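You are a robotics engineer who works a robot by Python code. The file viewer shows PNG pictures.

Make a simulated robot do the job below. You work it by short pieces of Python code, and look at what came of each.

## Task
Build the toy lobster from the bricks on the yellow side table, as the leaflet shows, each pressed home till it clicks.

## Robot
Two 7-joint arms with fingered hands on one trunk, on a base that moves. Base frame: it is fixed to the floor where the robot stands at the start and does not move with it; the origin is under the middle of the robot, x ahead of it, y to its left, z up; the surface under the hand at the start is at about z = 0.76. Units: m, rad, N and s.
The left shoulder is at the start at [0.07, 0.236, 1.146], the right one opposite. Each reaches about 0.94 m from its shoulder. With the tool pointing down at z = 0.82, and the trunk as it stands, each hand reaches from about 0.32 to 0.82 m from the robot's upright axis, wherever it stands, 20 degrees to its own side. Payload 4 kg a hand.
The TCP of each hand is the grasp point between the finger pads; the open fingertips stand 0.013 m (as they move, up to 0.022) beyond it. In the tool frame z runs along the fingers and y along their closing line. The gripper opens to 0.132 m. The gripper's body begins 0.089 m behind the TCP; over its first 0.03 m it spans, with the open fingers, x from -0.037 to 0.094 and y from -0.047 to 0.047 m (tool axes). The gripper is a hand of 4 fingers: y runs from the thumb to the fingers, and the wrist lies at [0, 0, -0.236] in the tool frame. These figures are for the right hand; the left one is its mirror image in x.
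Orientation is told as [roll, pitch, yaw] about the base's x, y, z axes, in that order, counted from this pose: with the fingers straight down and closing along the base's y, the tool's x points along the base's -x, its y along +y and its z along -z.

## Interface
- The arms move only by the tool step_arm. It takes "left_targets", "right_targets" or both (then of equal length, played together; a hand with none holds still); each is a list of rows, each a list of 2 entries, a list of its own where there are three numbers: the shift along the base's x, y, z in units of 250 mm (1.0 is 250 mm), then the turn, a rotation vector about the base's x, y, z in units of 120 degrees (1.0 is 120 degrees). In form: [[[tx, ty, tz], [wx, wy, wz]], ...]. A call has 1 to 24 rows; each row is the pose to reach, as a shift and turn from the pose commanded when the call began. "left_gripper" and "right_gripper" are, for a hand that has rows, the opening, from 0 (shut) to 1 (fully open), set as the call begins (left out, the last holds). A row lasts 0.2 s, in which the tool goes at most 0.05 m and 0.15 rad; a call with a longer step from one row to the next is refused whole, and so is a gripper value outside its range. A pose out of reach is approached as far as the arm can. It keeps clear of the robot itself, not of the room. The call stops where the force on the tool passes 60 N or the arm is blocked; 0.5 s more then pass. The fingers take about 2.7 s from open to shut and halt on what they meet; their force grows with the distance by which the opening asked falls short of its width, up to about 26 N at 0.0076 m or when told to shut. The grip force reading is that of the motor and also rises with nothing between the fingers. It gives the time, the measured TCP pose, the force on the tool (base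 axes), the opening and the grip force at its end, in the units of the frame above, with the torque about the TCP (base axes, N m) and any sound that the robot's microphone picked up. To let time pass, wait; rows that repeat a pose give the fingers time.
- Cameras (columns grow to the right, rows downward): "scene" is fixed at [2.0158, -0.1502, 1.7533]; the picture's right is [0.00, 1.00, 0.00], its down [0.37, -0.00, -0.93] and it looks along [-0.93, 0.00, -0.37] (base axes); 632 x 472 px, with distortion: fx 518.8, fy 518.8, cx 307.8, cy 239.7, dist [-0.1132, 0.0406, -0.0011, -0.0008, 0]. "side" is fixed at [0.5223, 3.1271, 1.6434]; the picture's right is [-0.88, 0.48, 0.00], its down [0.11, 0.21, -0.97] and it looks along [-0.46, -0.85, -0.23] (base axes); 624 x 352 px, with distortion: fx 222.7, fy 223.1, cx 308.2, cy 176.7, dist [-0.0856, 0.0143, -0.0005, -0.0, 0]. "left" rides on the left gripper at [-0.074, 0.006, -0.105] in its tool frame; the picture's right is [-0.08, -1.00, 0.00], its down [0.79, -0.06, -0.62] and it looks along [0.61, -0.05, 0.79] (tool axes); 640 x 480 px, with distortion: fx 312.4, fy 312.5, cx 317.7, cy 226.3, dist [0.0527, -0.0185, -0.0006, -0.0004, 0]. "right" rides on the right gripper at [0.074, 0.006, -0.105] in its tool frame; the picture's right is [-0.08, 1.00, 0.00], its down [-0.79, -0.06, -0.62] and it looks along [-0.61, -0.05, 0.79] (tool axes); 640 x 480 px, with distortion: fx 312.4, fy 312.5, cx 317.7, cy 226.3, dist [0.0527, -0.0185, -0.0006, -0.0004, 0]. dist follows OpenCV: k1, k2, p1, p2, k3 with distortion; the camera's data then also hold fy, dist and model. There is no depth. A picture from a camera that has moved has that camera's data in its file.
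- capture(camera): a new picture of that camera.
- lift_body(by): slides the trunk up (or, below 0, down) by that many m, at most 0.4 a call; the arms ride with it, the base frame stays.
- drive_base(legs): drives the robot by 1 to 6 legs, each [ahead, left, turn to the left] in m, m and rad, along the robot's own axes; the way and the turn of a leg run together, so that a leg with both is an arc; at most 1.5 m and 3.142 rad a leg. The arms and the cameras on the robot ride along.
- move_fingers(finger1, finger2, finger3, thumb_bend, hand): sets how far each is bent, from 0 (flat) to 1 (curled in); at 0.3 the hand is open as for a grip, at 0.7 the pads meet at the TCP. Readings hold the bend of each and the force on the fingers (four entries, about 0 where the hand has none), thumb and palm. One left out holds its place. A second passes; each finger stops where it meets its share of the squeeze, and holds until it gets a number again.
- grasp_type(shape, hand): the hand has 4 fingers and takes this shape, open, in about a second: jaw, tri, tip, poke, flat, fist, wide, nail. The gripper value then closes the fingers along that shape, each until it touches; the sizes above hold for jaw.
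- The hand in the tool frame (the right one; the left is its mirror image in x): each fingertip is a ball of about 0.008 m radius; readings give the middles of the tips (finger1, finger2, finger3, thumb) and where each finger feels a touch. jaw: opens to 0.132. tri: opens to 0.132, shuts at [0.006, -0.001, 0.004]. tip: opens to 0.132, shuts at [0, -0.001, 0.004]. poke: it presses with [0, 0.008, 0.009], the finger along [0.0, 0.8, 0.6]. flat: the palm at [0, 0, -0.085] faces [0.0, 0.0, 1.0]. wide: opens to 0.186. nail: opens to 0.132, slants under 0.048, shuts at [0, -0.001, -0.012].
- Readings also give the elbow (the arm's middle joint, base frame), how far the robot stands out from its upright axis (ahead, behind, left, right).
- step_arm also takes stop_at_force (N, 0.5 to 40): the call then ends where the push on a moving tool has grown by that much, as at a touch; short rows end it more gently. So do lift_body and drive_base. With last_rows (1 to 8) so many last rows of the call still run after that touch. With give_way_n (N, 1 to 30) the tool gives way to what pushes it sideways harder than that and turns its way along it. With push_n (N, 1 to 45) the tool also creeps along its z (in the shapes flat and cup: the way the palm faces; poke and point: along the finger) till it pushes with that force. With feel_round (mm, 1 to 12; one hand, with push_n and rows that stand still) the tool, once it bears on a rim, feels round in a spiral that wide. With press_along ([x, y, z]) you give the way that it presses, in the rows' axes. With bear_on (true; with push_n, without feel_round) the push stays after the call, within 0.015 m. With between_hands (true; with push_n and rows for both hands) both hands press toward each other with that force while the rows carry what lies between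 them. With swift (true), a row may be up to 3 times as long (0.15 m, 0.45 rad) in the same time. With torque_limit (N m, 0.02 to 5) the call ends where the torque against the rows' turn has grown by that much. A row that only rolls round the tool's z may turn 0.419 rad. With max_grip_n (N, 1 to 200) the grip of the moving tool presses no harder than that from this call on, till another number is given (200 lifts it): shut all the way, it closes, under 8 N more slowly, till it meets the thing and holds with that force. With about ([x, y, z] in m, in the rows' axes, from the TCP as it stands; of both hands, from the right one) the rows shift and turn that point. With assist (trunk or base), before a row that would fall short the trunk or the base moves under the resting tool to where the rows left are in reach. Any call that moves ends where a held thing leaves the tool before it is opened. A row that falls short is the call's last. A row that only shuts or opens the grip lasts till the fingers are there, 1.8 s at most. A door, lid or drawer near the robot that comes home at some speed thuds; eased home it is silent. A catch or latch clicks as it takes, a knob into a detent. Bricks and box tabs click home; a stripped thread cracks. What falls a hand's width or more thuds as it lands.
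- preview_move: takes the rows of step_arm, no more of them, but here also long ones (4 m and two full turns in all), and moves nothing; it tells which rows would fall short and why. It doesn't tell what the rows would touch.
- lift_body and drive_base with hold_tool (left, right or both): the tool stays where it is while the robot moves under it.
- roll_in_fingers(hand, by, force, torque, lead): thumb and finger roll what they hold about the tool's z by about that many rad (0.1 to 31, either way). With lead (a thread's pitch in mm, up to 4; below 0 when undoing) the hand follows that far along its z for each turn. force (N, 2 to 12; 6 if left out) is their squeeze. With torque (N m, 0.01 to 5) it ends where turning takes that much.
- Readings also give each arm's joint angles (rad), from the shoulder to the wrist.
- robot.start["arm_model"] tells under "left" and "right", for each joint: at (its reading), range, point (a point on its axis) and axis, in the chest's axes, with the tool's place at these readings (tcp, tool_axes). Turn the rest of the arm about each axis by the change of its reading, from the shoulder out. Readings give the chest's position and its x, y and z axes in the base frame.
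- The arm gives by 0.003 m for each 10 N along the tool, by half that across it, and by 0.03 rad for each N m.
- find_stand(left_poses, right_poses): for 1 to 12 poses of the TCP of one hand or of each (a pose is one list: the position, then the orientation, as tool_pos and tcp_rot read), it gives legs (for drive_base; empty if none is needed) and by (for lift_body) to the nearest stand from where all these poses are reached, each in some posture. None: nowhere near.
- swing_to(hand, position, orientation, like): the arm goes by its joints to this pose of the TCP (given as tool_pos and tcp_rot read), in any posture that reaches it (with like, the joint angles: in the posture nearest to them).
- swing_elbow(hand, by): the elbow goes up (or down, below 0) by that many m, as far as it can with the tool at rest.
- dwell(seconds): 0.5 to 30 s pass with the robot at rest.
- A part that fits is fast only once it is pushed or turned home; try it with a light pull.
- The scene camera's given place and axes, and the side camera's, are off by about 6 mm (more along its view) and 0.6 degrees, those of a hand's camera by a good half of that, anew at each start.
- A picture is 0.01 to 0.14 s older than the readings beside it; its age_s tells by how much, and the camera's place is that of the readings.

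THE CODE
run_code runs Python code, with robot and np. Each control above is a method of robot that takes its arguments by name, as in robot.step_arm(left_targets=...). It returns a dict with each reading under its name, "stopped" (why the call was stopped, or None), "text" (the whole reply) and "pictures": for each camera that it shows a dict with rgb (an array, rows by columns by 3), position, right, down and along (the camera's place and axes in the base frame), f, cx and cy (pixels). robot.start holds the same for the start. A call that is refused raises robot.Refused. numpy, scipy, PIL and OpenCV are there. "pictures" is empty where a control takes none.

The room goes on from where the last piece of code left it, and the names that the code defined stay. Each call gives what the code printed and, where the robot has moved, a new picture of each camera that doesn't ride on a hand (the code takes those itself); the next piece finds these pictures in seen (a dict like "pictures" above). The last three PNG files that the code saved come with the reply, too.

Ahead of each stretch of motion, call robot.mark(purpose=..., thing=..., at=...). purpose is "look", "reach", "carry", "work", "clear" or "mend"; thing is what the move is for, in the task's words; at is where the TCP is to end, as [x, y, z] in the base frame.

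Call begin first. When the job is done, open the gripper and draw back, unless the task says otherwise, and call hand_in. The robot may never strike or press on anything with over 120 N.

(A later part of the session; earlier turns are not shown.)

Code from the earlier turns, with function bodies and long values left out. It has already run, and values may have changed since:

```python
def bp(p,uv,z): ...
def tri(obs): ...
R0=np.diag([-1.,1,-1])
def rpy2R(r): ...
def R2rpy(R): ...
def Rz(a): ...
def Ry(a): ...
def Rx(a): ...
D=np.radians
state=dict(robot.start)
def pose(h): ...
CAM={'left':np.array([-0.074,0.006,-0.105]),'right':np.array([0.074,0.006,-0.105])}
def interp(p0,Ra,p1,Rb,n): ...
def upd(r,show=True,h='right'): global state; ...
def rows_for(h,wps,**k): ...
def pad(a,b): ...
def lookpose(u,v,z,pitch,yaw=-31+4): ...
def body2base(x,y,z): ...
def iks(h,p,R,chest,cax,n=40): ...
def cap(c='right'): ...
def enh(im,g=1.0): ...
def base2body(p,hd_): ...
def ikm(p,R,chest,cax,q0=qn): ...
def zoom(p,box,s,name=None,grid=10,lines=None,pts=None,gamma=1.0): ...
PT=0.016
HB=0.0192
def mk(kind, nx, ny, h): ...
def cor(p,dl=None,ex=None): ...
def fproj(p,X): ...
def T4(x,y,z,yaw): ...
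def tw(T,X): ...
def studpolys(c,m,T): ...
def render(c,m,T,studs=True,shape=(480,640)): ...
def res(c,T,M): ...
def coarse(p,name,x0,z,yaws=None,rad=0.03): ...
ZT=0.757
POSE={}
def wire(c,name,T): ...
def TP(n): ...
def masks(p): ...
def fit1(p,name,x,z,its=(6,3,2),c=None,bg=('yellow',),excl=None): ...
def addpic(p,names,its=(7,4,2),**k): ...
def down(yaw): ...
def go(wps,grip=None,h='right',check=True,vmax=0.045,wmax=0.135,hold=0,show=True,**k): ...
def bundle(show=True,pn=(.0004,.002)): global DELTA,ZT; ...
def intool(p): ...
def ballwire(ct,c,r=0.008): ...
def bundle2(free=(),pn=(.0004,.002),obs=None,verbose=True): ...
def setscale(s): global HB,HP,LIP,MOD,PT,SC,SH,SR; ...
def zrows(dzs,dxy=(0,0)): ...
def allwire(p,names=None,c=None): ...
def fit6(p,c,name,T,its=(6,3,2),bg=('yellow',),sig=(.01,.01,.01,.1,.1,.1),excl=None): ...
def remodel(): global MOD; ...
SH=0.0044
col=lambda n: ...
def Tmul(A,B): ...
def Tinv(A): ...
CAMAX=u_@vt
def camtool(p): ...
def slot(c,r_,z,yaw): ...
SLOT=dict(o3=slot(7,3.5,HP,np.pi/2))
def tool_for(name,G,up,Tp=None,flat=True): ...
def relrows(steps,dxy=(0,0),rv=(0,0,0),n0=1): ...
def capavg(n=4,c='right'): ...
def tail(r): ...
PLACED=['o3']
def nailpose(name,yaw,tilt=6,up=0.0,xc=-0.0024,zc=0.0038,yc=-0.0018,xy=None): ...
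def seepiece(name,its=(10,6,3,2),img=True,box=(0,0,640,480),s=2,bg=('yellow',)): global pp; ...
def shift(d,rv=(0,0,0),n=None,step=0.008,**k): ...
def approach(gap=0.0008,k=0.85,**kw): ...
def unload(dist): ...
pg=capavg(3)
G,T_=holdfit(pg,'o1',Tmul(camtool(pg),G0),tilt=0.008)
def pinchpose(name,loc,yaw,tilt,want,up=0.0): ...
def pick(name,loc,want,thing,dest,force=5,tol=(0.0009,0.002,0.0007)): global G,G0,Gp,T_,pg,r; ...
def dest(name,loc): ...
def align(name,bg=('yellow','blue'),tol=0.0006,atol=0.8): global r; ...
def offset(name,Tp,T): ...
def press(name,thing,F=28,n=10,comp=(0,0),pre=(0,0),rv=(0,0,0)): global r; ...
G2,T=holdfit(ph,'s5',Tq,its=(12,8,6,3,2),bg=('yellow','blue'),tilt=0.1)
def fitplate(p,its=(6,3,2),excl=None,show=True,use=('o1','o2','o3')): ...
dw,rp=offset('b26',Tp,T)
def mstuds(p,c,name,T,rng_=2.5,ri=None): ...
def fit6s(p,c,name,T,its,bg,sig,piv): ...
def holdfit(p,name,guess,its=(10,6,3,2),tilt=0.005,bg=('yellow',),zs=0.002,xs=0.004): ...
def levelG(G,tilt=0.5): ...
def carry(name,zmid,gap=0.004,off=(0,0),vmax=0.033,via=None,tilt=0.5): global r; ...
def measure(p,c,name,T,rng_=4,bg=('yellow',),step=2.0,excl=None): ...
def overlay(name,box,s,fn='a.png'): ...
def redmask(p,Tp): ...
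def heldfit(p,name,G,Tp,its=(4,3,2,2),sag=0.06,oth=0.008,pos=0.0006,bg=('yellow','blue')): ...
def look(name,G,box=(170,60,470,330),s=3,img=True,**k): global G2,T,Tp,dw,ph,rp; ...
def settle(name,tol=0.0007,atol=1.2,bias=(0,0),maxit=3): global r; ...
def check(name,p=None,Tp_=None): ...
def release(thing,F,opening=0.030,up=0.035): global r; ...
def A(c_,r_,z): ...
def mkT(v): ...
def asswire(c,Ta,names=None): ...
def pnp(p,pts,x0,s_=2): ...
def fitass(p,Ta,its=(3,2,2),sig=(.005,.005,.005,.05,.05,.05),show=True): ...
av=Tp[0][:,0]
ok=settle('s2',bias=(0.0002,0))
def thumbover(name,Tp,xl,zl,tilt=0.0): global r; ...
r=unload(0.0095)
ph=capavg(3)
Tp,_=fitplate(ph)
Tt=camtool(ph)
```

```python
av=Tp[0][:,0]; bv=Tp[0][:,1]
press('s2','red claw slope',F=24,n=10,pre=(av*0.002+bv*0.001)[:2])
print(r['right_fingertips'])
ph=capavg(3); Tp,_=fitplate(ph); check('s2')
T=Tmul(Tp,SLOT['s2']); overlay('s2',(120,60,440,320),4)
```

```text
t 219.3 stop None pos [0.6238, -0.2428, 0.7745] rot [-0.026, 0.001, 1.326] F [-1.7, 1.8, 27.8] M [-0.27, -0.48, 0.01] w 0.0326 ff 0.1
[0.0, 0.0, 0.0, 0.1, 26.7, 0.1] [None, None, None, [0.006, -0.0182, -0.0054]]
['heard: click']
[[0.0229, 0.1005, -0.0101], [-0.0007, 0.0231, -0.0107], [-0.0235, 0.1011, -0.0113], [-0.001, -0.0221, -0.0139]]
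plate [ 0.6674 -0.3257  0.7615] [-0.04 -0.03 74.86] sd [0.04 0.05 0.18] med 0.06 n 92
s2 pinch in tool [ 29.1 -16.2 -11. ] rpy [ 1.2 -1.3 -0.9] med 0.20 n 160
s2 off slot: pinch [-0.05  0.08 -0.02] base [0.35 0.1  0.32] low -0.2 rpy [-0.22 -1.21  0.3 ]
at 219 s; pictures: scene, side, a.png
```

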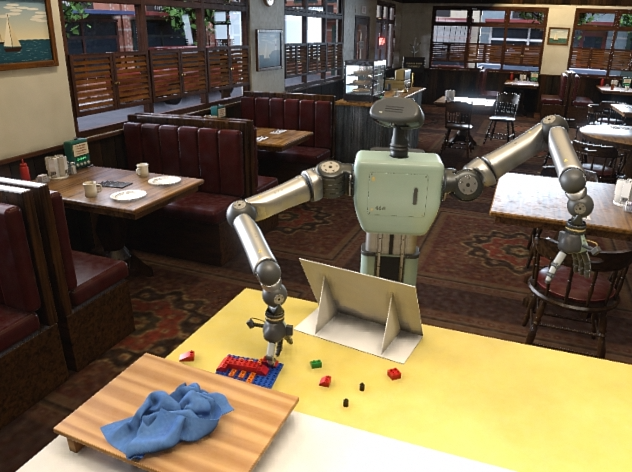

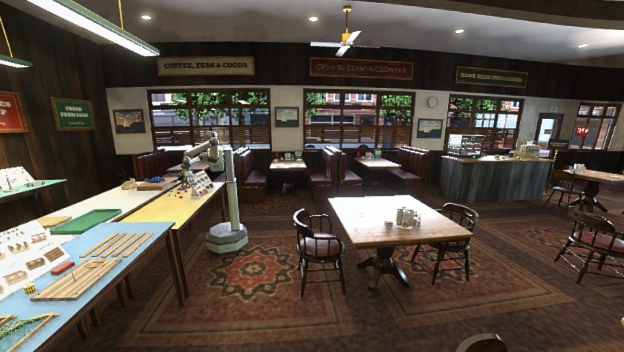

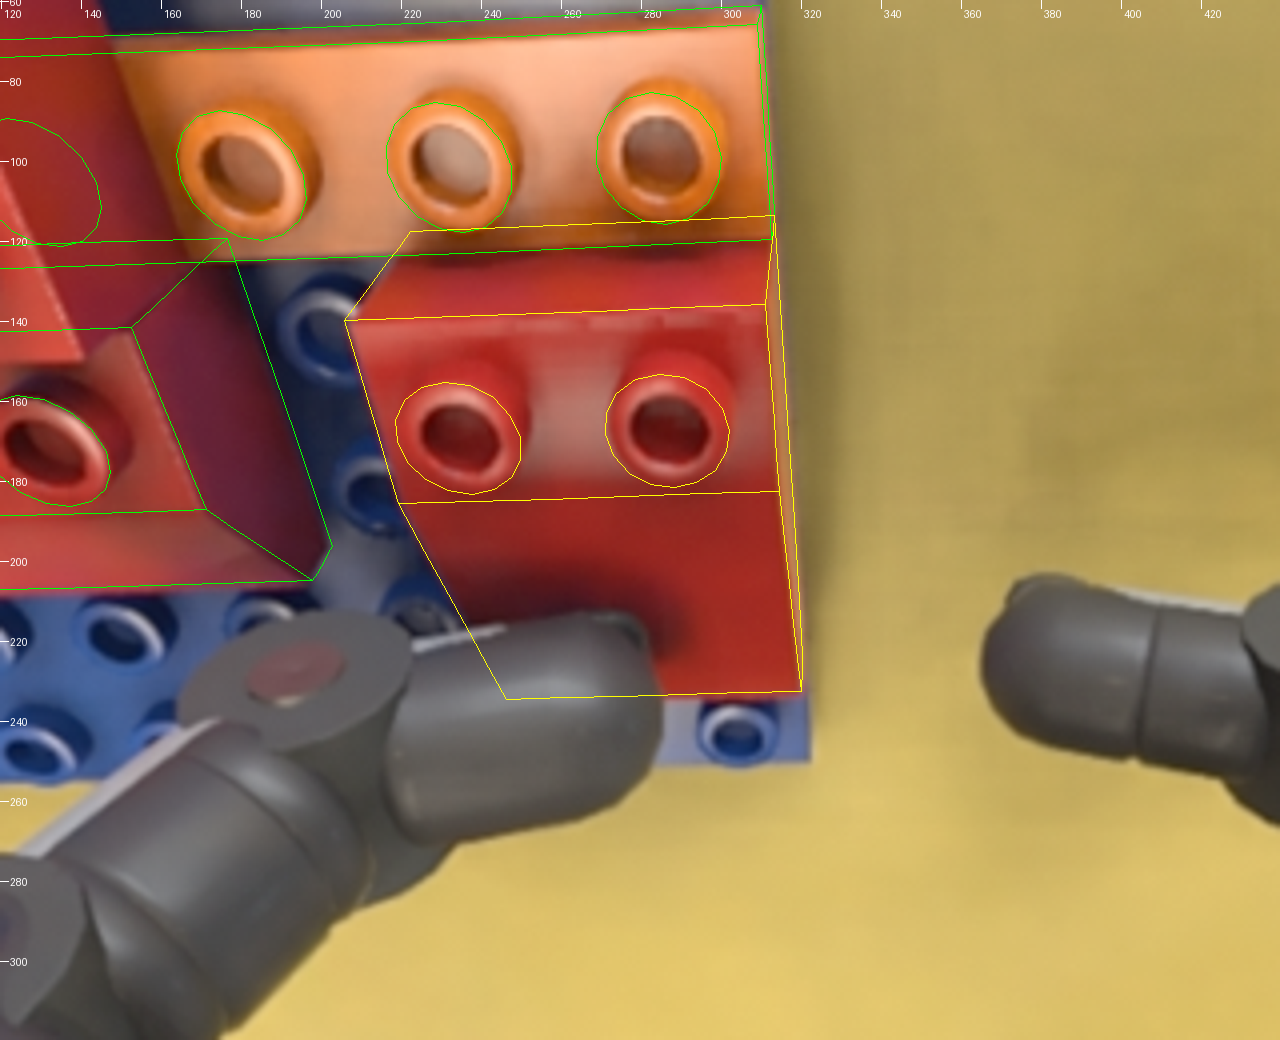

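```python
PLACED.append('s2'); POSE['plate']=np.array([0.6674,-0.3270,D(74.95)])
P,R=pose('right'); robot.mark(purpose='clear',thing='red claw slope',at=(P+[0,0,0.03]).tolist())
r=upd(robot.step_arm(right_targets=zrows([0.008,0.018,0.034,0.046]))); print(r['right_finger forces'])
assert max(r['right_finger forces'])<0.8
ph=capavg(3); Tp,_=fitplate(ph); check('s2'); T=Tmul(Tp,SLOT['s2']); overlay('s2',(120,40,440,300),4,'b.png')
name='s3'; loc=np.array([-PT,0,HB]); want=np.array([-0.004,-0.0015,-0.002])
tp,tR=pinchpose('s3',loc,POSE['s3'][2]-np.pi,-2.3,want,up=0.020)
robot.mark(purpose='reach',thing='red claw slope',at=(tp-[0,0,0.020]).round(4).tolist())
P,R=pose('right')
r=go([(np.r_[P[:2]+(tp[:2]-P[:2])*0.15,0.822],R),(np.r_[P[:2]+(tp[:2]-P[:2])*0.88,0.82],tR),(tp,tR)],vmax=0.04)
print(r['right_finger forces'],r.get('right_touch'),r['right_fingertips'])
Gp,T_=seepiece('s3')
```

```text
t 220.6 stop None pos [0.6196, -0.2468, 0.8073] rot [0.0, -0.002, 1.323] F [-0.1, -0.5, -0.3] M [0.01, -0.01, -0.02] w 0.0339 ff 0.0
[0.0, 0.1, 0.0, 0.0, 0.0, 0.0]
plate [ 0.667  -0.3306  0.7598] [-0.07 -0.2  74.6 ] sd [9.64 2.65 0.27] med 0.12 n 85
s2 pinch in tool [ 28.9 -18.9  22.4] rpy [-0.2 -1.4 -1. ] med 0.18 n 27
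s2 off slot: pinch [-0.07  0.52  0.26] base [0.34 0.56 0.61] low 0.0 rpy [-0.17 -1.26  0.34]
t 223.1 stop None pos [0.5997, -0.5245, 0.7961] rot [-0.039, 0.0, 1.696] F [-0.1, 0.2, 0.5] M [0.03, -0.04, -0.03] w 0.0319 ff 0.1
[0.0, 0.1, 0.1, 0.0, 0.0, 0.0] None [[0.0224, 0.1016, -0.011], [-0.0007, 0.0231, -0.0107], [-0.0235, 0.1011, -0.0113], [0.0004, -0.0248, -0.0117]]
s3 pinch in tool [-4.1  1.1 16.7] rpy [ -2.1  -0.1 179.4] sd [0.04 0.07 0.15] [0.2 0.2 0.1] med 0.15 n 205
s3 moved [-2.4  0.3 -0.3]
at 223 s; pictures: scene, side, b.png, a.png
```

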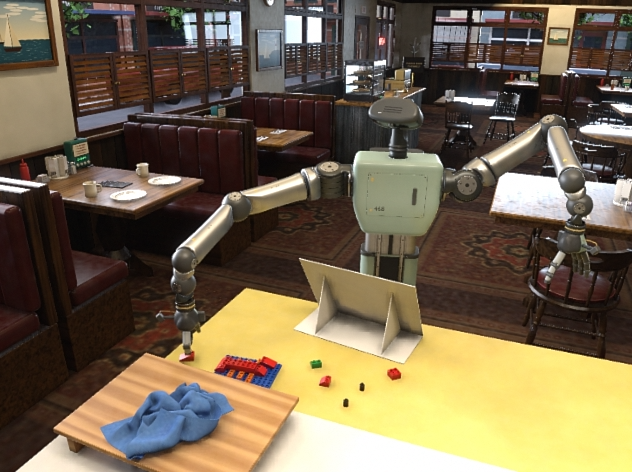

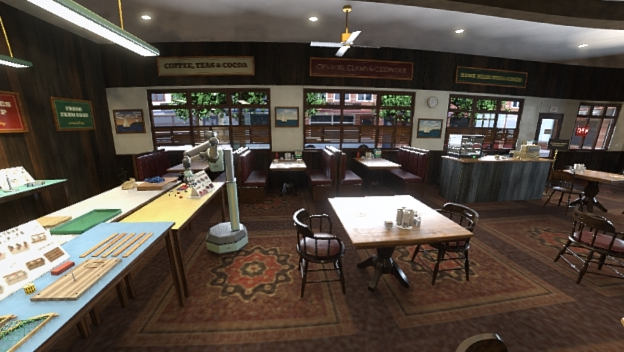

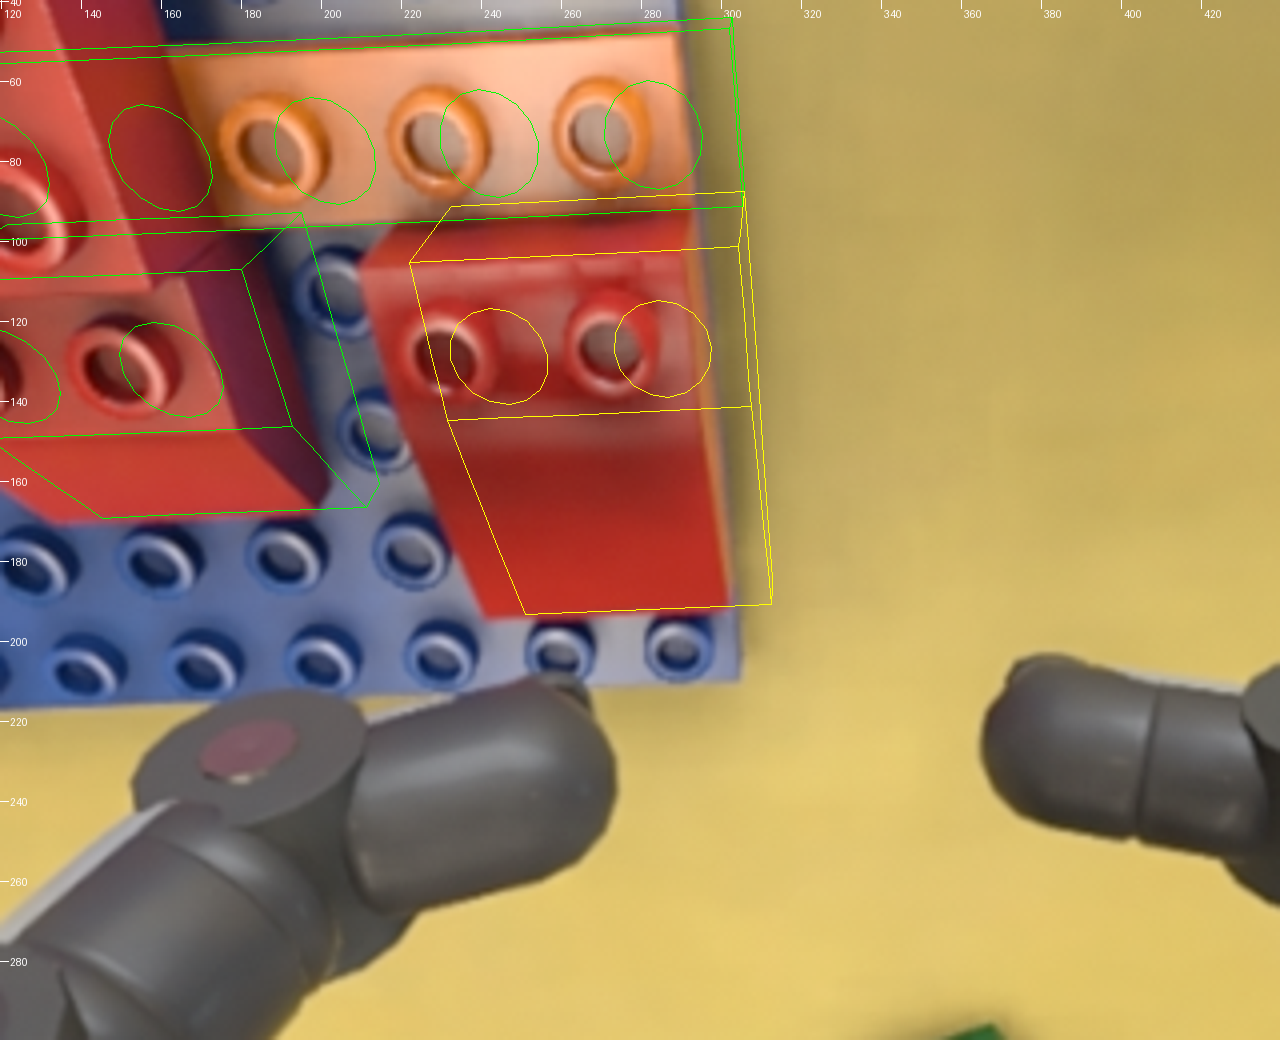

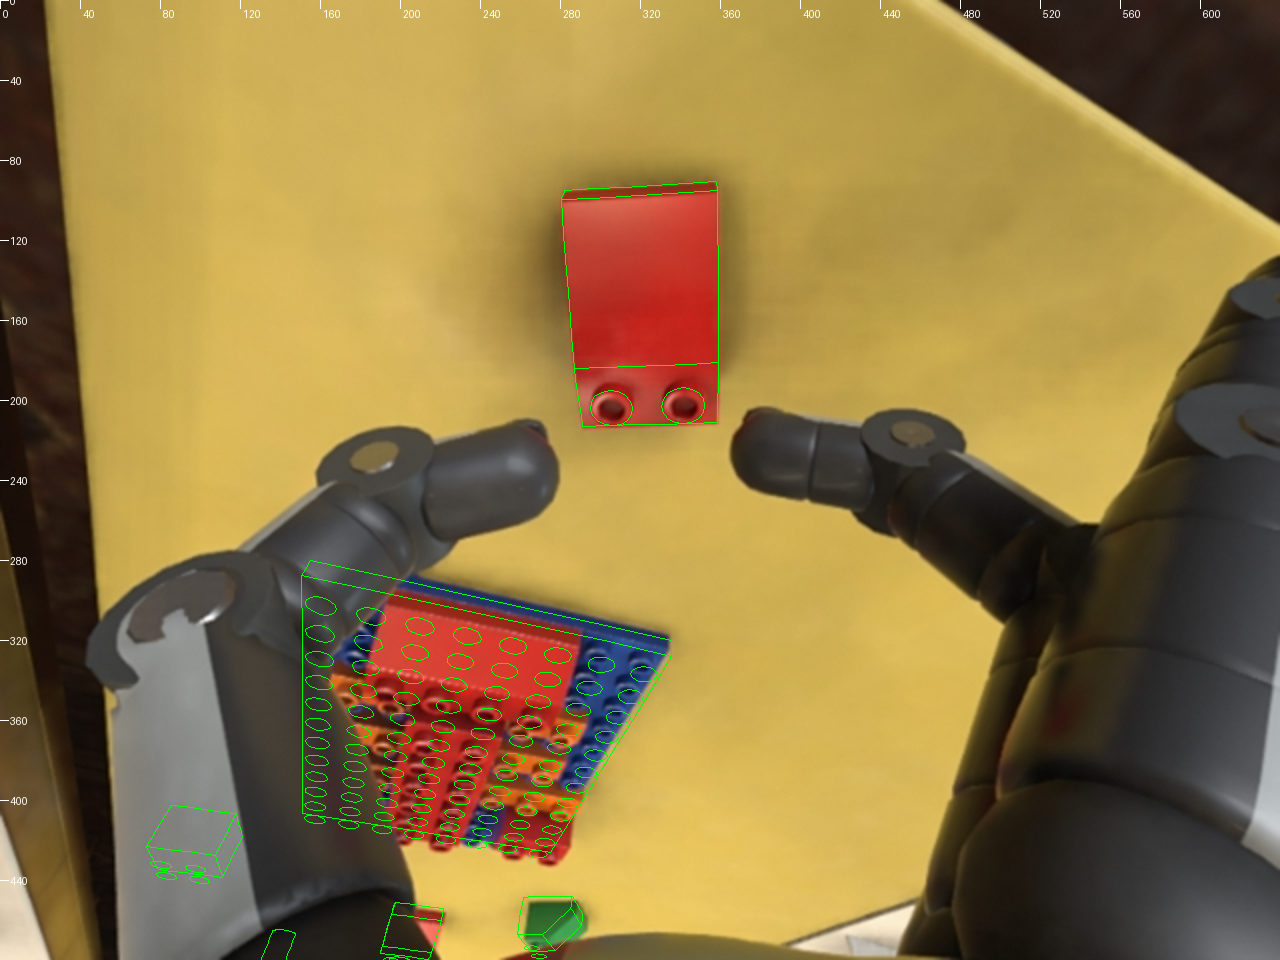

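```python
x=POSE['plate'].copy(); x[:2]-=0.005*np.array([-np.sin(x[2]),np.cos(x[2])]); POSE['plate']=x
Tp,_=fitplate(ph); Tq=fitass(ph,Tp); loc=np.array([-PT,0,HB]); check('s2')
POSE['plate']=np.array([Tp[1][0],Tp[1][1],np.arctan2(Tp[0][1,0],Tp[0][0,0])]); print(POSE['plate'])
T=Tmul(Tp,SLOT['s2']); overlay('s2',(120,40,440,300),4,'b.png')
pick('s3',loc,want,'red claw slope',dest('s3',loc),force=7)
```

```text
plate [ 0.6722 -0.3321  0.76  ] [-0.15 -0.1  74.55] sd [0.06 0.06 0.22] med 0.10 n 137
assembly [ 0.6721 -0.3322  0.7601] [-0.18 -0.16 74.62] med 0.19 n 331
s2 pinch in tool [ 28.9 -24.7  22.6] rpy [-0.5 -1.3 -1.3] med 0.13 n 144
s2 off slot: pinch [0.01 0.15 0.04] base [0.44 0.07 0.4 ] low -0.2 rpy [-0.36 -1.29  0.13]
[ 0.6722 -0.3321  1.3012]
t 224.4 stop None pos [0.5966, -0.5254, 0.7775] rot [-0.039, 0.0, 1.694] F [-0.6, 0.9, -0.2] M [0.02, 0.0, 0.01] w 0.0319 ff 0.1
s3 pinch in tool [-4.1 -1.5 -1.2] rpy [ -2.2   0.1 179.6] sd [0.04 0.06 0.12] [0.2 0.2 0.1] med 0.14 n 188
s3 moved [ 1.3 -0.3  0.1]
err [-0.1  0.   0.8]
t 224.7 stop None pos [0.5968, -0.5236, 0.7762] rot [-0.037, 0.0, 1.696] F [0.1, 0.2, -0.2] M [-0.03, 0.0, 0.03] w 0.0319 ff 0.1
s3 pinch in tool [-4.3 -1.8 -2. ] rpy [ -2.2  -0.1 179.4] sd [0.04 0.06 0.12] [0.2 0.2 0.1] med 0.10 n 190
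s3 moved [ 0.   1.1 -0.1]
err [-0.3 -0.3  0. ]
t 226.0 stop None pos [0.5968, -0.5237, 0.7764] rot [-0.039, 0.0, 1.694] F [-0.6, -0.2, 0.1] M [0.0, -0.01, 0.02] w 0.0201 ff 6.4
[0.0, 6.1, 0.0, 0.0, 6.2, 0.0] [None, [-0.0014, 0.0132, -0.0027], None, [-0.0044, -0.0163, -0.0033]] [[0.0228, 0.0953, -0.0046], [0.0005, 0.0166, -0.0093], [-0.0231, 0.0924, -0.003], [0.0001, -0.0223, -0.0119]]
s3 pinch in tool [-4.3 -3.1 -2.4] rpy [ -2.  -0. 180.] sd [0.05 0.09 0.14] [0.4 0.4 0.2] med 0.14 n 173
t 226.8 stop None pos [0.5962, -0.5241, 0.7889] rot [-0.039, 0.0, 1.694] F [-0.3, 0.1, 0.4] M [0.03, 0.0, -0.01] w 0.0199 ff 6.8
[0.1, 6.1, 0.1, 0.0, 6.1, 0.1] [None, [-0.0023, 0.0129, -0.0021], None, [-0.004, -0.016, -0.0028]]
s3 pinch in tool [-4.3 -2.9 -2.1] rpy [  -1.8    0.4 -179.9] sd [0.06 0.11 0.15] [0.5 0.6 0.3] med 0.15 n 180
at 227 s; pictures: scene, side, b.png, a.png
```

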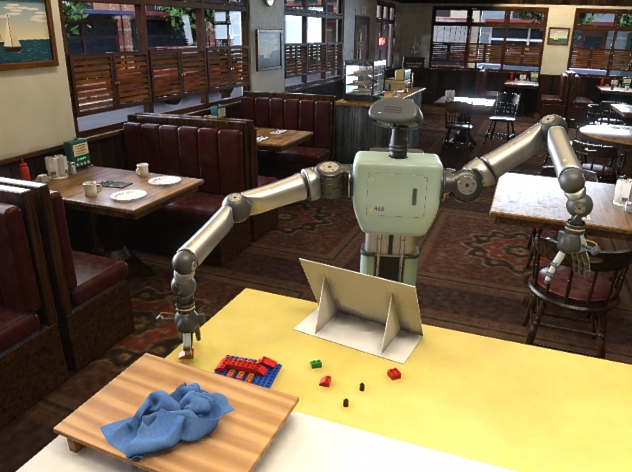

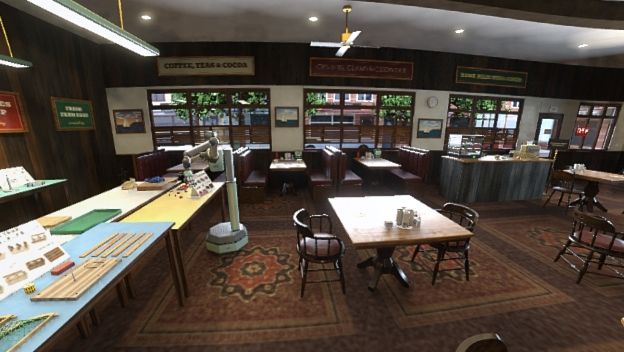

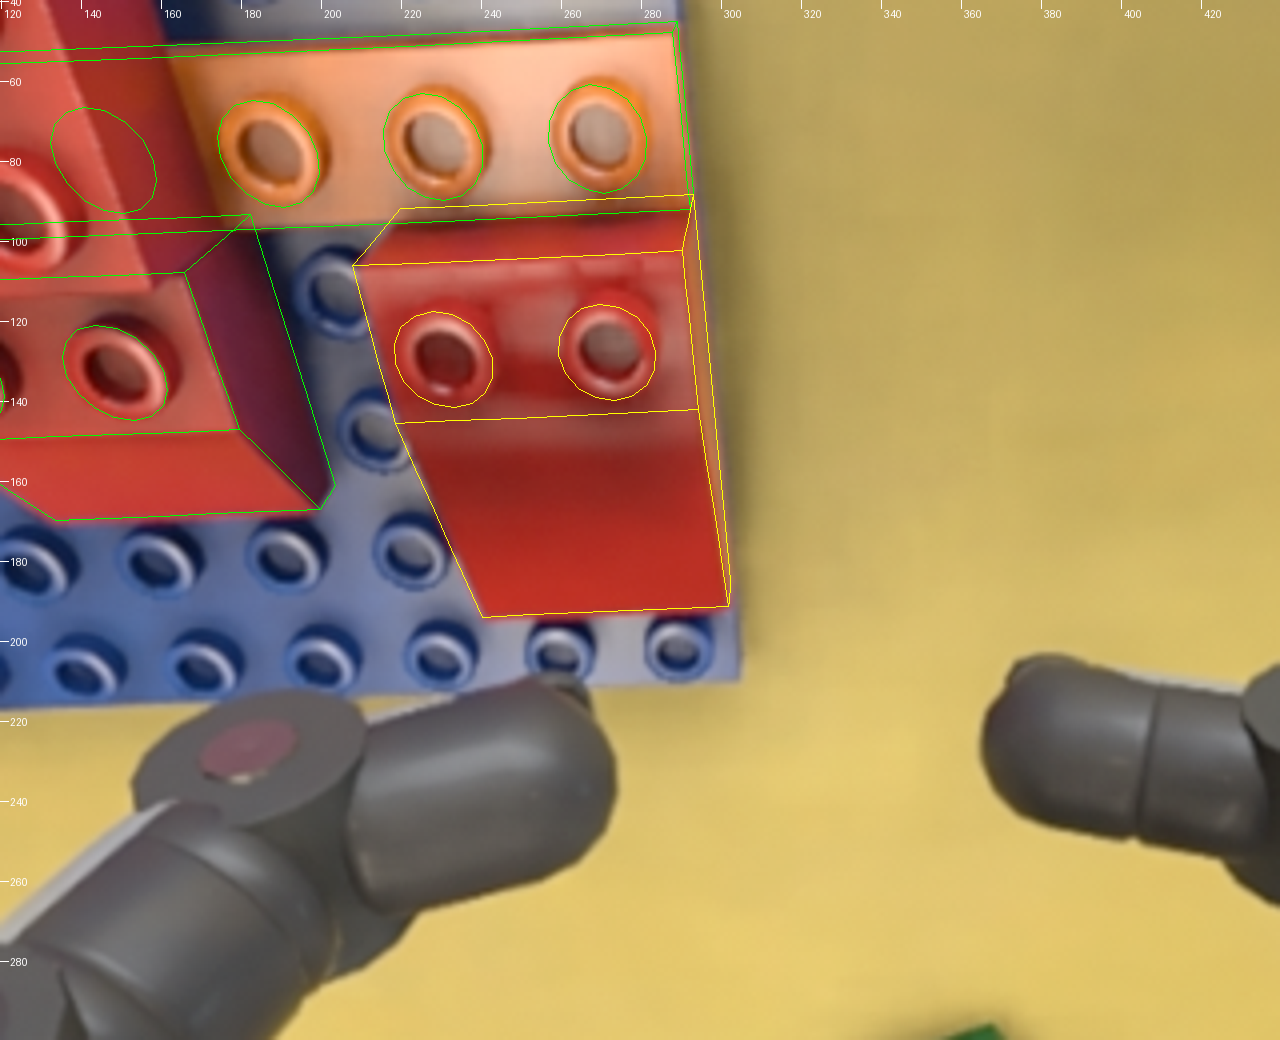

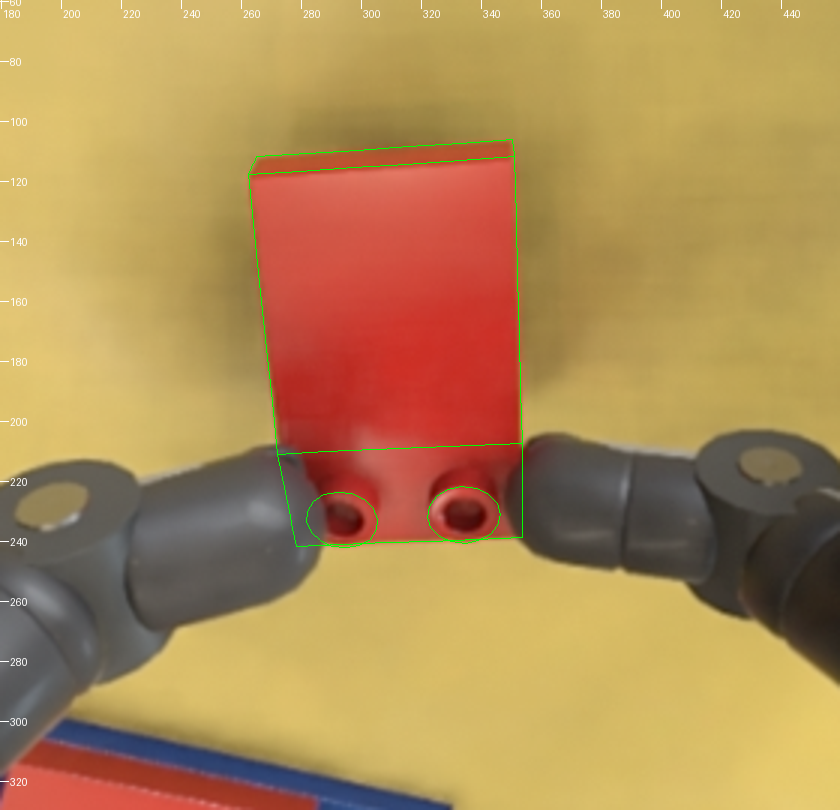

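```python
sc=seen['scene']
for z in (0.76,0.80,0.84): print(z,bp(sc,np.array([147.,353]),z).round(3),bp(sc,np.array([297.,397]),z).round(3))
tp,tR=tool_for('s3',levelG(G,2.0),SH+0.006); tp=tp+TP('plate')[0]@np.r_[0.004,0,0]; print(tp,np.degrees(R2rpy(tR)))
print('idle',tp+tR@np.array([0.023,0.11,0]),tp+tR@np.array([-0.023,0.11,0]))
P,R=pose('right'); print(P,np.degrees(R2rpy(R)),state.get('right_joints'))
print([k for k in state if 'joint' in k])
zoom(sc,(100,320,360,440),5,'a.png',grid=20)
```

```text
0.76 [ 0.538 -0.694  0.76 ] [ 0.765 -0.18   0.76 ]
0.8 [ 0.598 -0.672  0.8  ] [ 0.816 -0.178  0.8  ]
0.84 [ 0.657 -0.65   0.84 ] [ 0.866 -0.177  0.84 ]
[ 0.7336 -0.2994  0.7935] [   2.        0.     -105.5048]
idle [ 0.8457 -0.3066  0.7973] [ 0.8334 -0.3509  0.7973]
[ 0.5962 -0.5241  0.7889] [-2.2345  0.     97.0591] None
['left_joint angles', 'right_joint angles', "right joints allow a turn about the tool's z of"]
at 227 s; pictures: a.png
```

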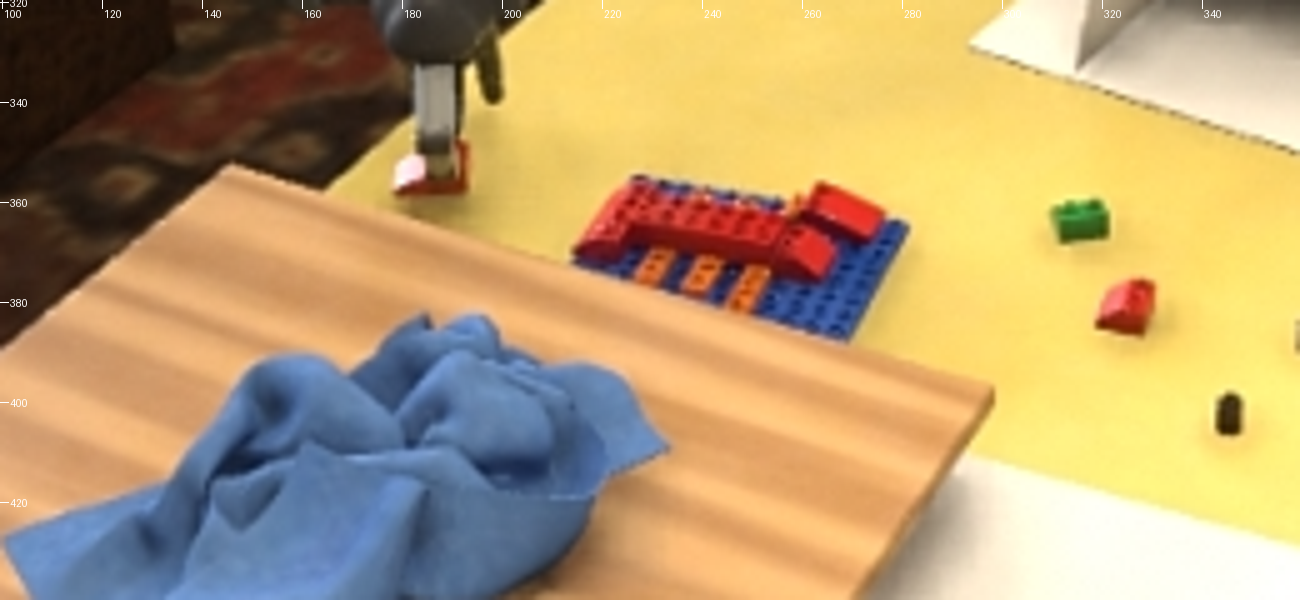

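```python
def fakecam(P,rpy):
    R=rpy2R(rpy); q=dict(pg); Rc=(R@CAMAX.T).T
    q['position']=np.array(P)+R@CAM['right']; q['right'],q['down'],q['along']=Rc; return cor(q)
cf=fakecam([0.6658,-0.337,0.8168],[0.012,-0.023,1.304])
print('check',fproj(cf,np.array([0.8143,-0.2197,0.77]))*2)
print('yellow edge',bp(cf,np.array([0,225])/2,ZT).round(3),bp(cf,np.array([228,555])/2,ZT).round(3))
def plane(p,u1,u2):
    d1=bp(p,np.array(u1,float),0.5)-p['position']; d2=bp(p,np.array(u2,float),0.5)-p['position']; n=np.cross(d1,d2); return n/np.linalg.norm(n),np.array(p['position'])
for z in (0.76,0.80,0.84,0.88,0.92):
    print(z,'scene',bp(sc,np.array([292.,411]),z).round(3),bp(sc,np.array([360.,429]),z).round(3),'hand',bp(cf,np.array([0,465])/2,z).round(3),bp(cf,np.array([95,580])/2,z).round(3))
zoom(pg,(0,0,640,480),2,'a.png',grid=40,gamma=0.6)
sd_=capavg(3,'side'); zoom(sd_,(90,130,260,260),7,'b.png',grid=20)
```

```text
check [393.072  669.6772]
yellow edge [ 0.803 -0.405  0.76 ] [ 0.838 -0.292  0.76 ]
0.76 scene [ 0.829 -0.193  0.76 ] [ 0.905 -0.005  0.76 ] hand [ 0.872 -0.35   0.76 ] [ 0.892 -0.298  0.76 ]
0.8 scene [ 0.876 -0.191  0.8  ] [ 0.949 -0.01   0.8  ] hand [ 0.813 -0.365  0.8  ] [ 0.828 -0.327  0.8  ]
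0.84 scene [ 0.924 -0.189  0.84 ] [ 0.994 -0.016  0.84 ] hand [ 0.754 -0.38   0.84 ] [ 0.764 -0.355  0.84 ]
0.88 scene [ 0.972 -0.188  0.88 ] [ 1.039 -0.022  0.88 ] hand [ 0.695 -0.395  0.88 ] [ 0.7   -0.383  0.88 ]
0.92 scene [ 1.02  -0.186  0.92 ] [ 1.084 -0.028  0.92 ] hand [ 0.637 -0.41   0.92 ] [ 0.636 -0.412  0.92 ]
at 227 s; pictures: a.png, b.png
```

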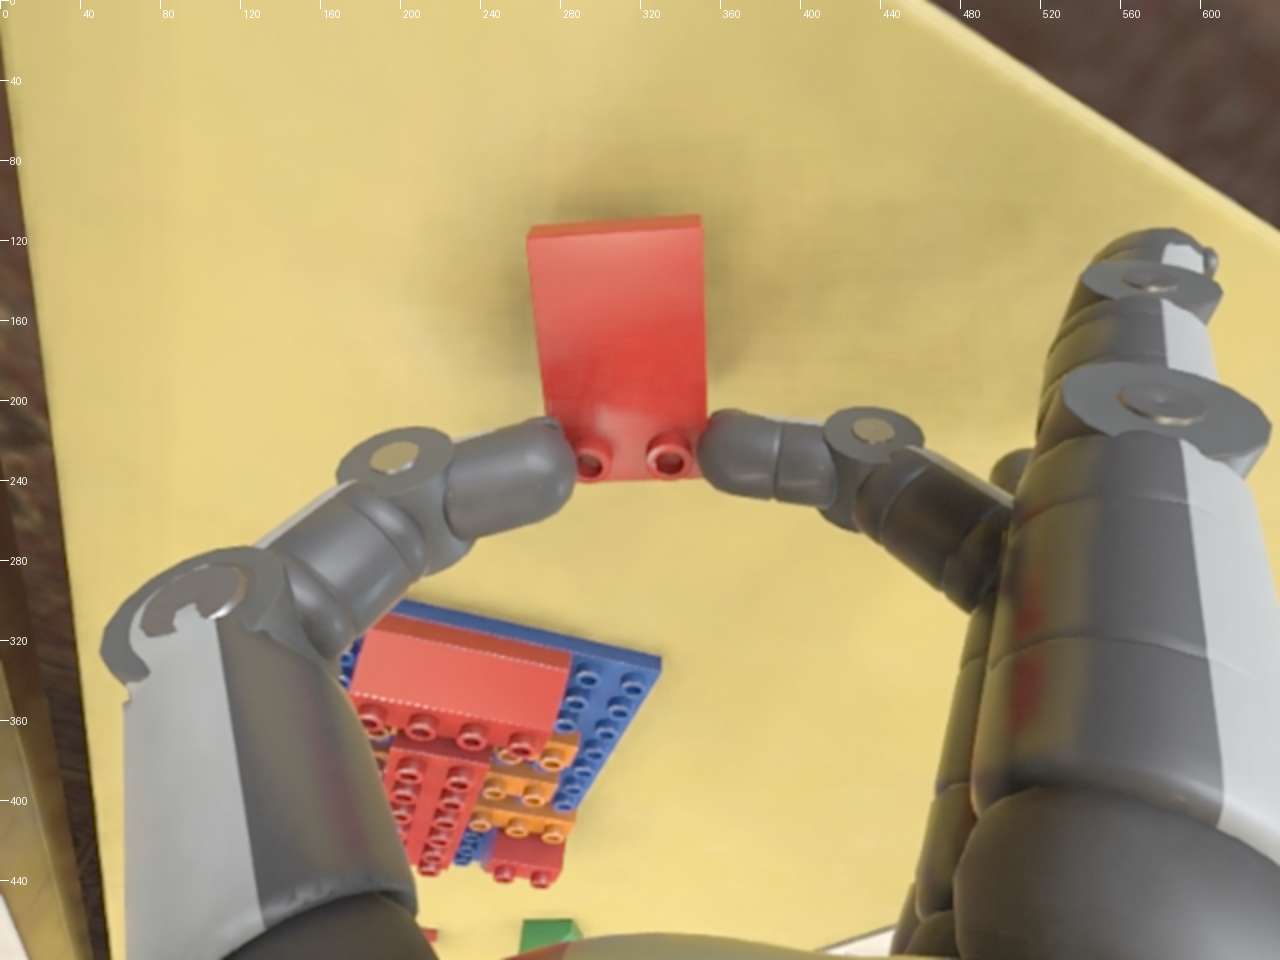

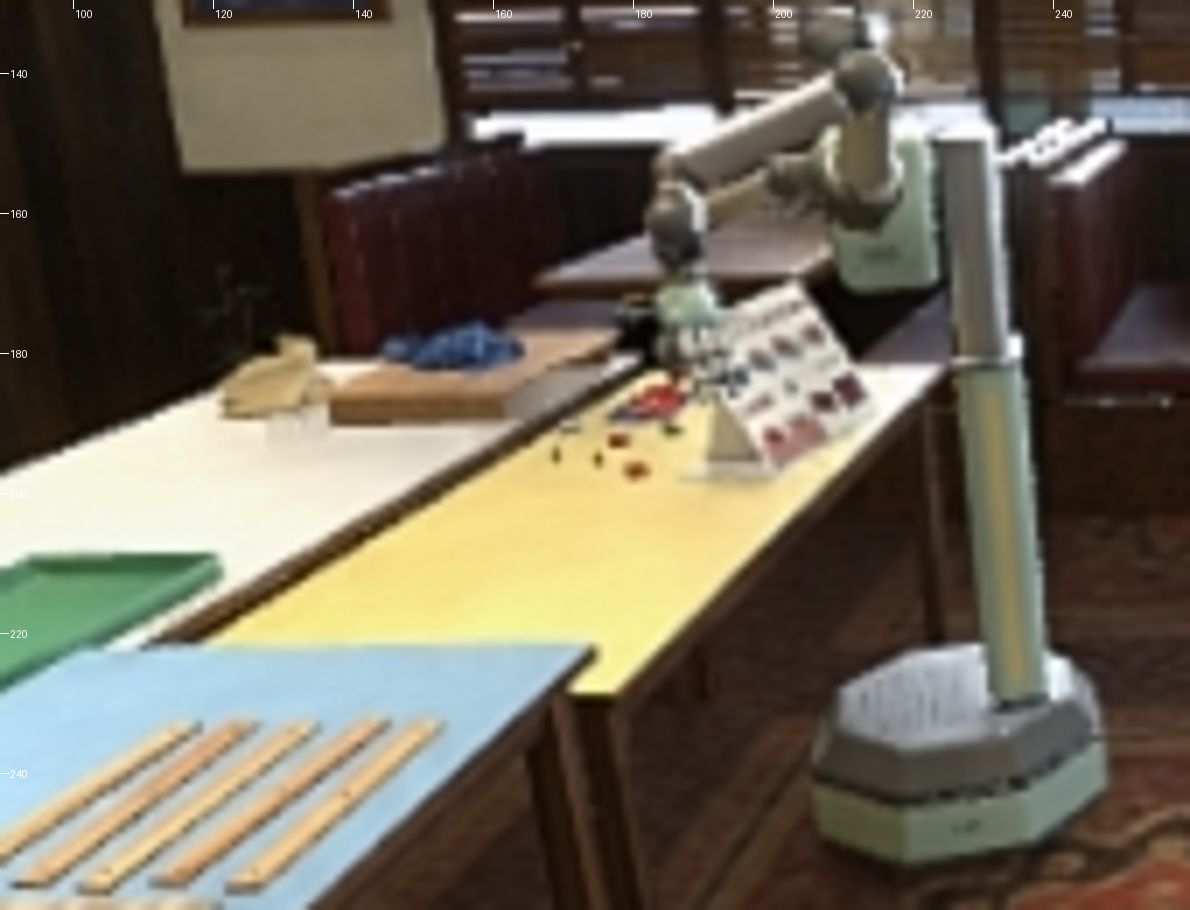

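```python
sc=capavg(5,'scene'); sd_=capavg(6,'side')
zoom(sd_,(130,165,200,205),16,'b.png',grid=5)
zoom(sc,(240,370,420,472),7,'c.png',grid=10)
zoom(ph,(0,0,640,480),2,'a.png',grid=40,gamma=0.6)
```

```text
at 227 s; pictures: b.png, c.png, a.png
```

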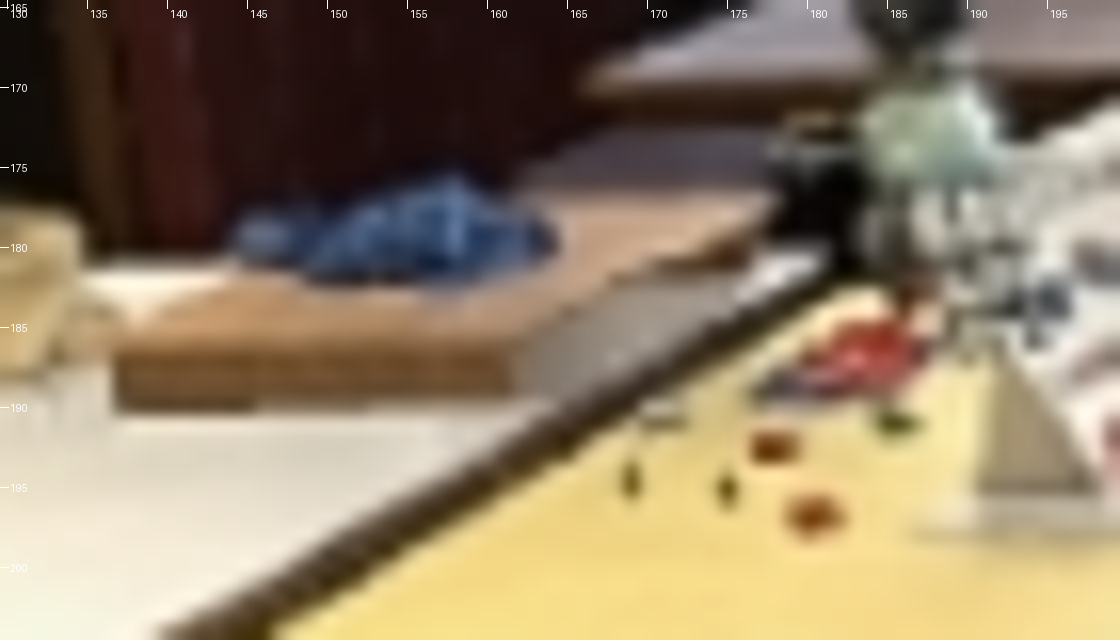

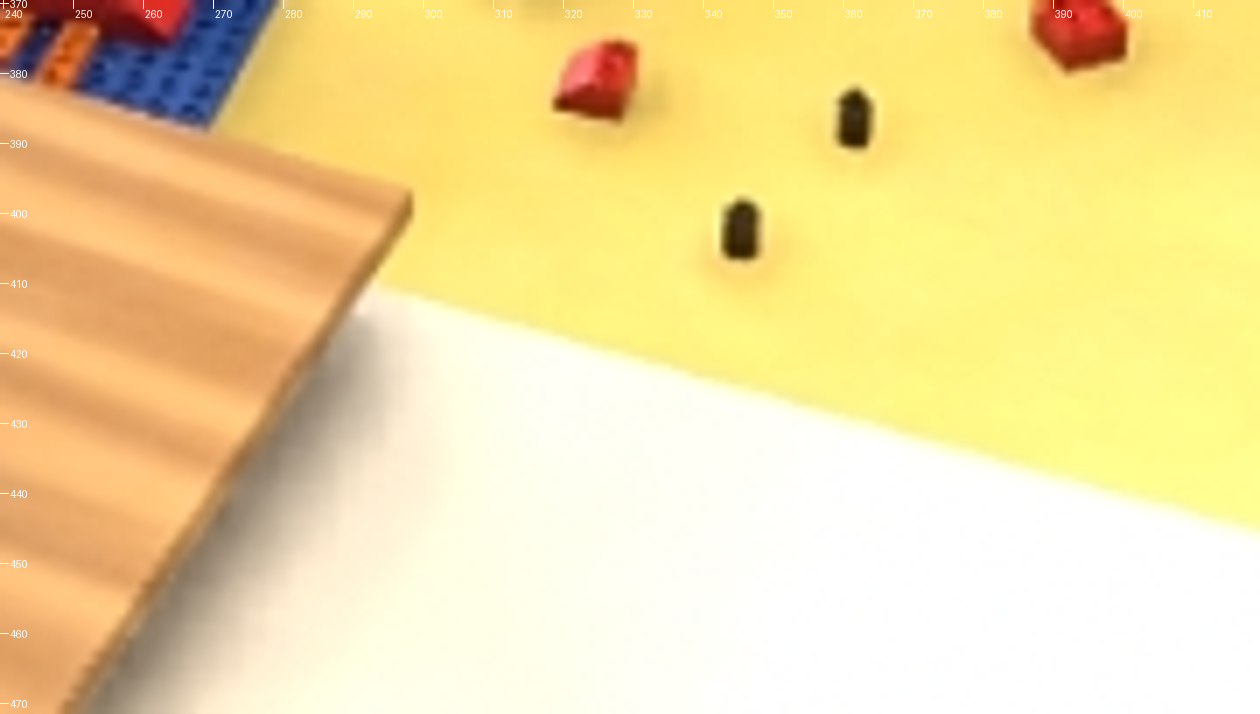

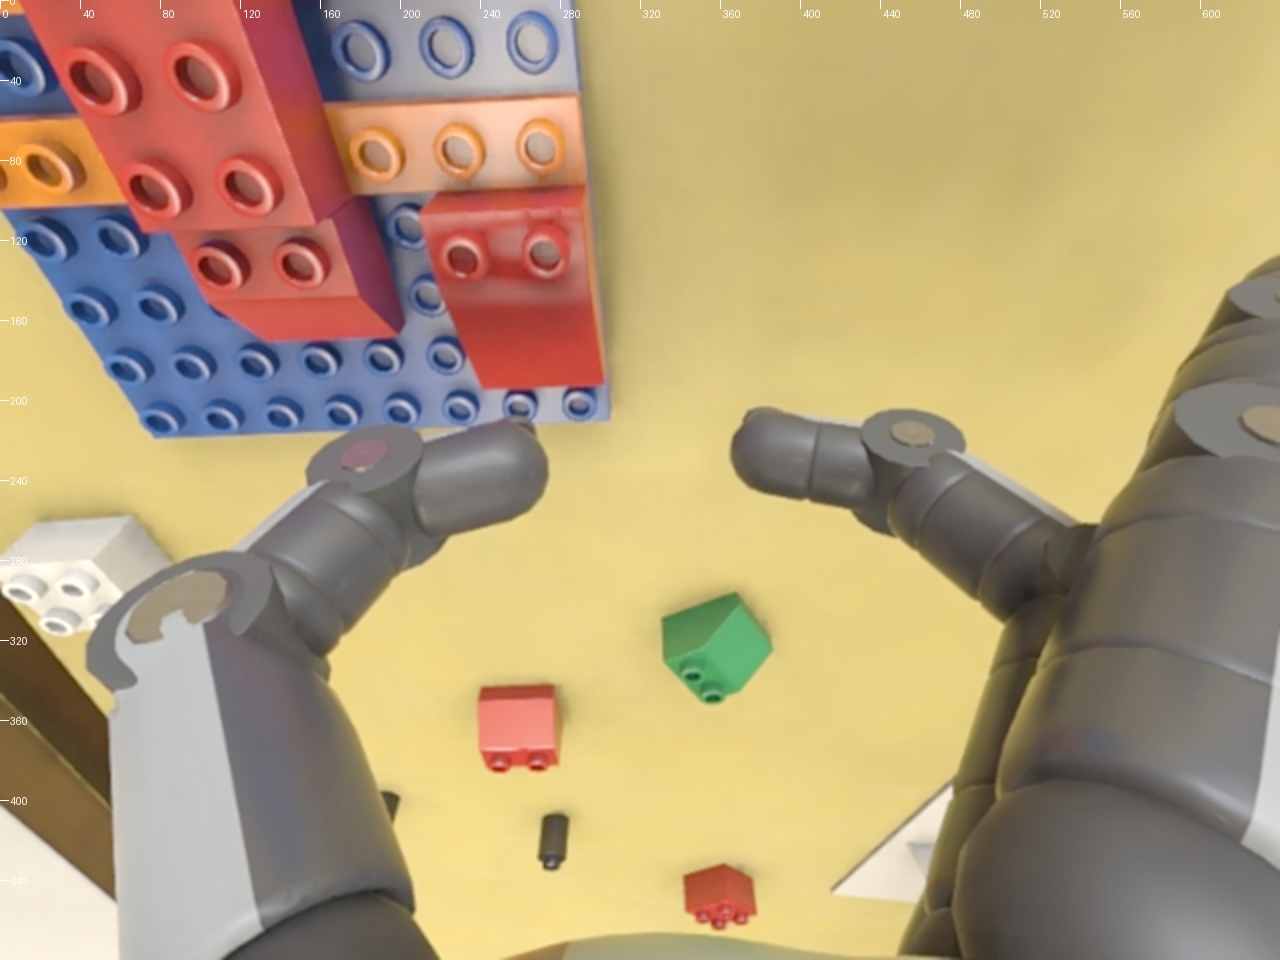

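```python
ch=cor(ph); cg=cor(pg)
def line(pl1,pl2,ys=(-0.5,-0.4,-0.33,-0.25,-0.1)):
    out=[]
    for y in ys:
        A_=np.array([pl1[0],pl2[0],[0,1,0]]); out.append(np.linalg.solve(A_,[pl1[0]@pl1[1],pl2[0]@pl2[1],y]))
    return np.array(out).round(3)
ps=plane(sc,(295,410.7),(419,445.3)); phh=plane(ch,(0,402),(57,450))
print('white table edge (scene x hand)\n',line(ps,phh))
psd=plane(sd_,(139.5,204),(180.5,181.3)); print('(scene x side)\n',line(ps,psd))
print('board +y corner',tri([(sc,np.array([298.,397])),(sd_,np.array([161.5,185.5]))]))
print('board -y corner',tri([(sc,np.array([146.,352.5])),(sd_,np.array([178,176.5]))]))
print('k2',tri([(sc,np.array([345.5,403])),(sd_,np.array([169,194.5]))]),POSE['k2'])
print('yellow edge',bp(cg,np.array([2,0.]),ZT).round(3),bp(cg,np.array([55,475.]),ZT).round(3),bp(ch,np.array([2,298.]),ZT).round(3),bp(ch,np.array([55,350.]),ZT).round(3))
for z in (0.78,0.8,0.82): print(z,bp(cg,np.array([0,450.]),z).round(3),bp(cg,np.array([10,478.]),z).round(3))
```

```text
white table edge (scene x hand)
 [[ 0.743 -0.5    0.805]
 [ 0.786 -0.4    0.805]
 [ 0.817 -0.33   0.805]
 [ 0.851 -0.25   0.804]
 [ 0.916 -0.1    0.804]]
(scene x side)
 [[ 0.745 -0.5    0.806]
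 [ 0.789 -0.4    0.806]
 [ 0.819 -0.33   0.807]
 [ 0.854 -0.25   0.807]
 [ 0.919 -0.1    0.807]]
board +y corner (array([ 0.9158, -0.1725,  0.8749]), [array([0.3, 1.4]), array([ 0.2, -0.2])])
board -y corner (array([ 0.7294, -0.6263,  0.8822]), [array([0.3, 2.3]), array([ 0.2, -0.4])])
k2 (array([ 0.8291, -0.0381,  0.7802]), [array([0.7, 2.4]), array([ 0.3, -0.5])]) [ 0.8286 -0.0299  0.4851]
yellow edge [ 0.709 -0.585  0.76 ] [ 0.957 -0.006  0.76 ] [ 0.869 -0.214  0.76 ] [ 0.888 -0.149  0.76 ]
0.78 [ 0.92  -0.183  0.78 ] [ 0.969 -0.073  0.78 ]
0.8 [ 0.861 -0.26   0.8  ] [ 0.901 -0.17   0.8  ]
0.82 [ 0.801 -0.336  0.82 ] [ 0.833 -0.266  0.82 ]
at 227 s; pictures: none, as the robot has not moved
```

```python
print(state["right joints allow a turn about the tool's z of"],state['right_joint angles'])
P,R=pose('right')
for dy in (60,75,90):
    rows=[[[0,0,-0.011/0.25],[0,0,dy/120]]]
    print(dy,robot.preview_move(right_targets=rows)['text'].split('\n')[0])
```

```text
[5.411, -1.047] [1.239, 1.107, -1.651, 0.848, -1.15, 0.152, -2.053]
60 every row is in reach
75 every row is in reach
90 right hand would fall short: row 1 (row 1: joint 3, 7 at its end (1 is at the shoulder); short by 0.002 m and 0.192 rad; another posture of the arm reaches the last pose; with assist the robot looks for a place from which the rows are in reach)
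at 227 s; pictures: scene, side
```

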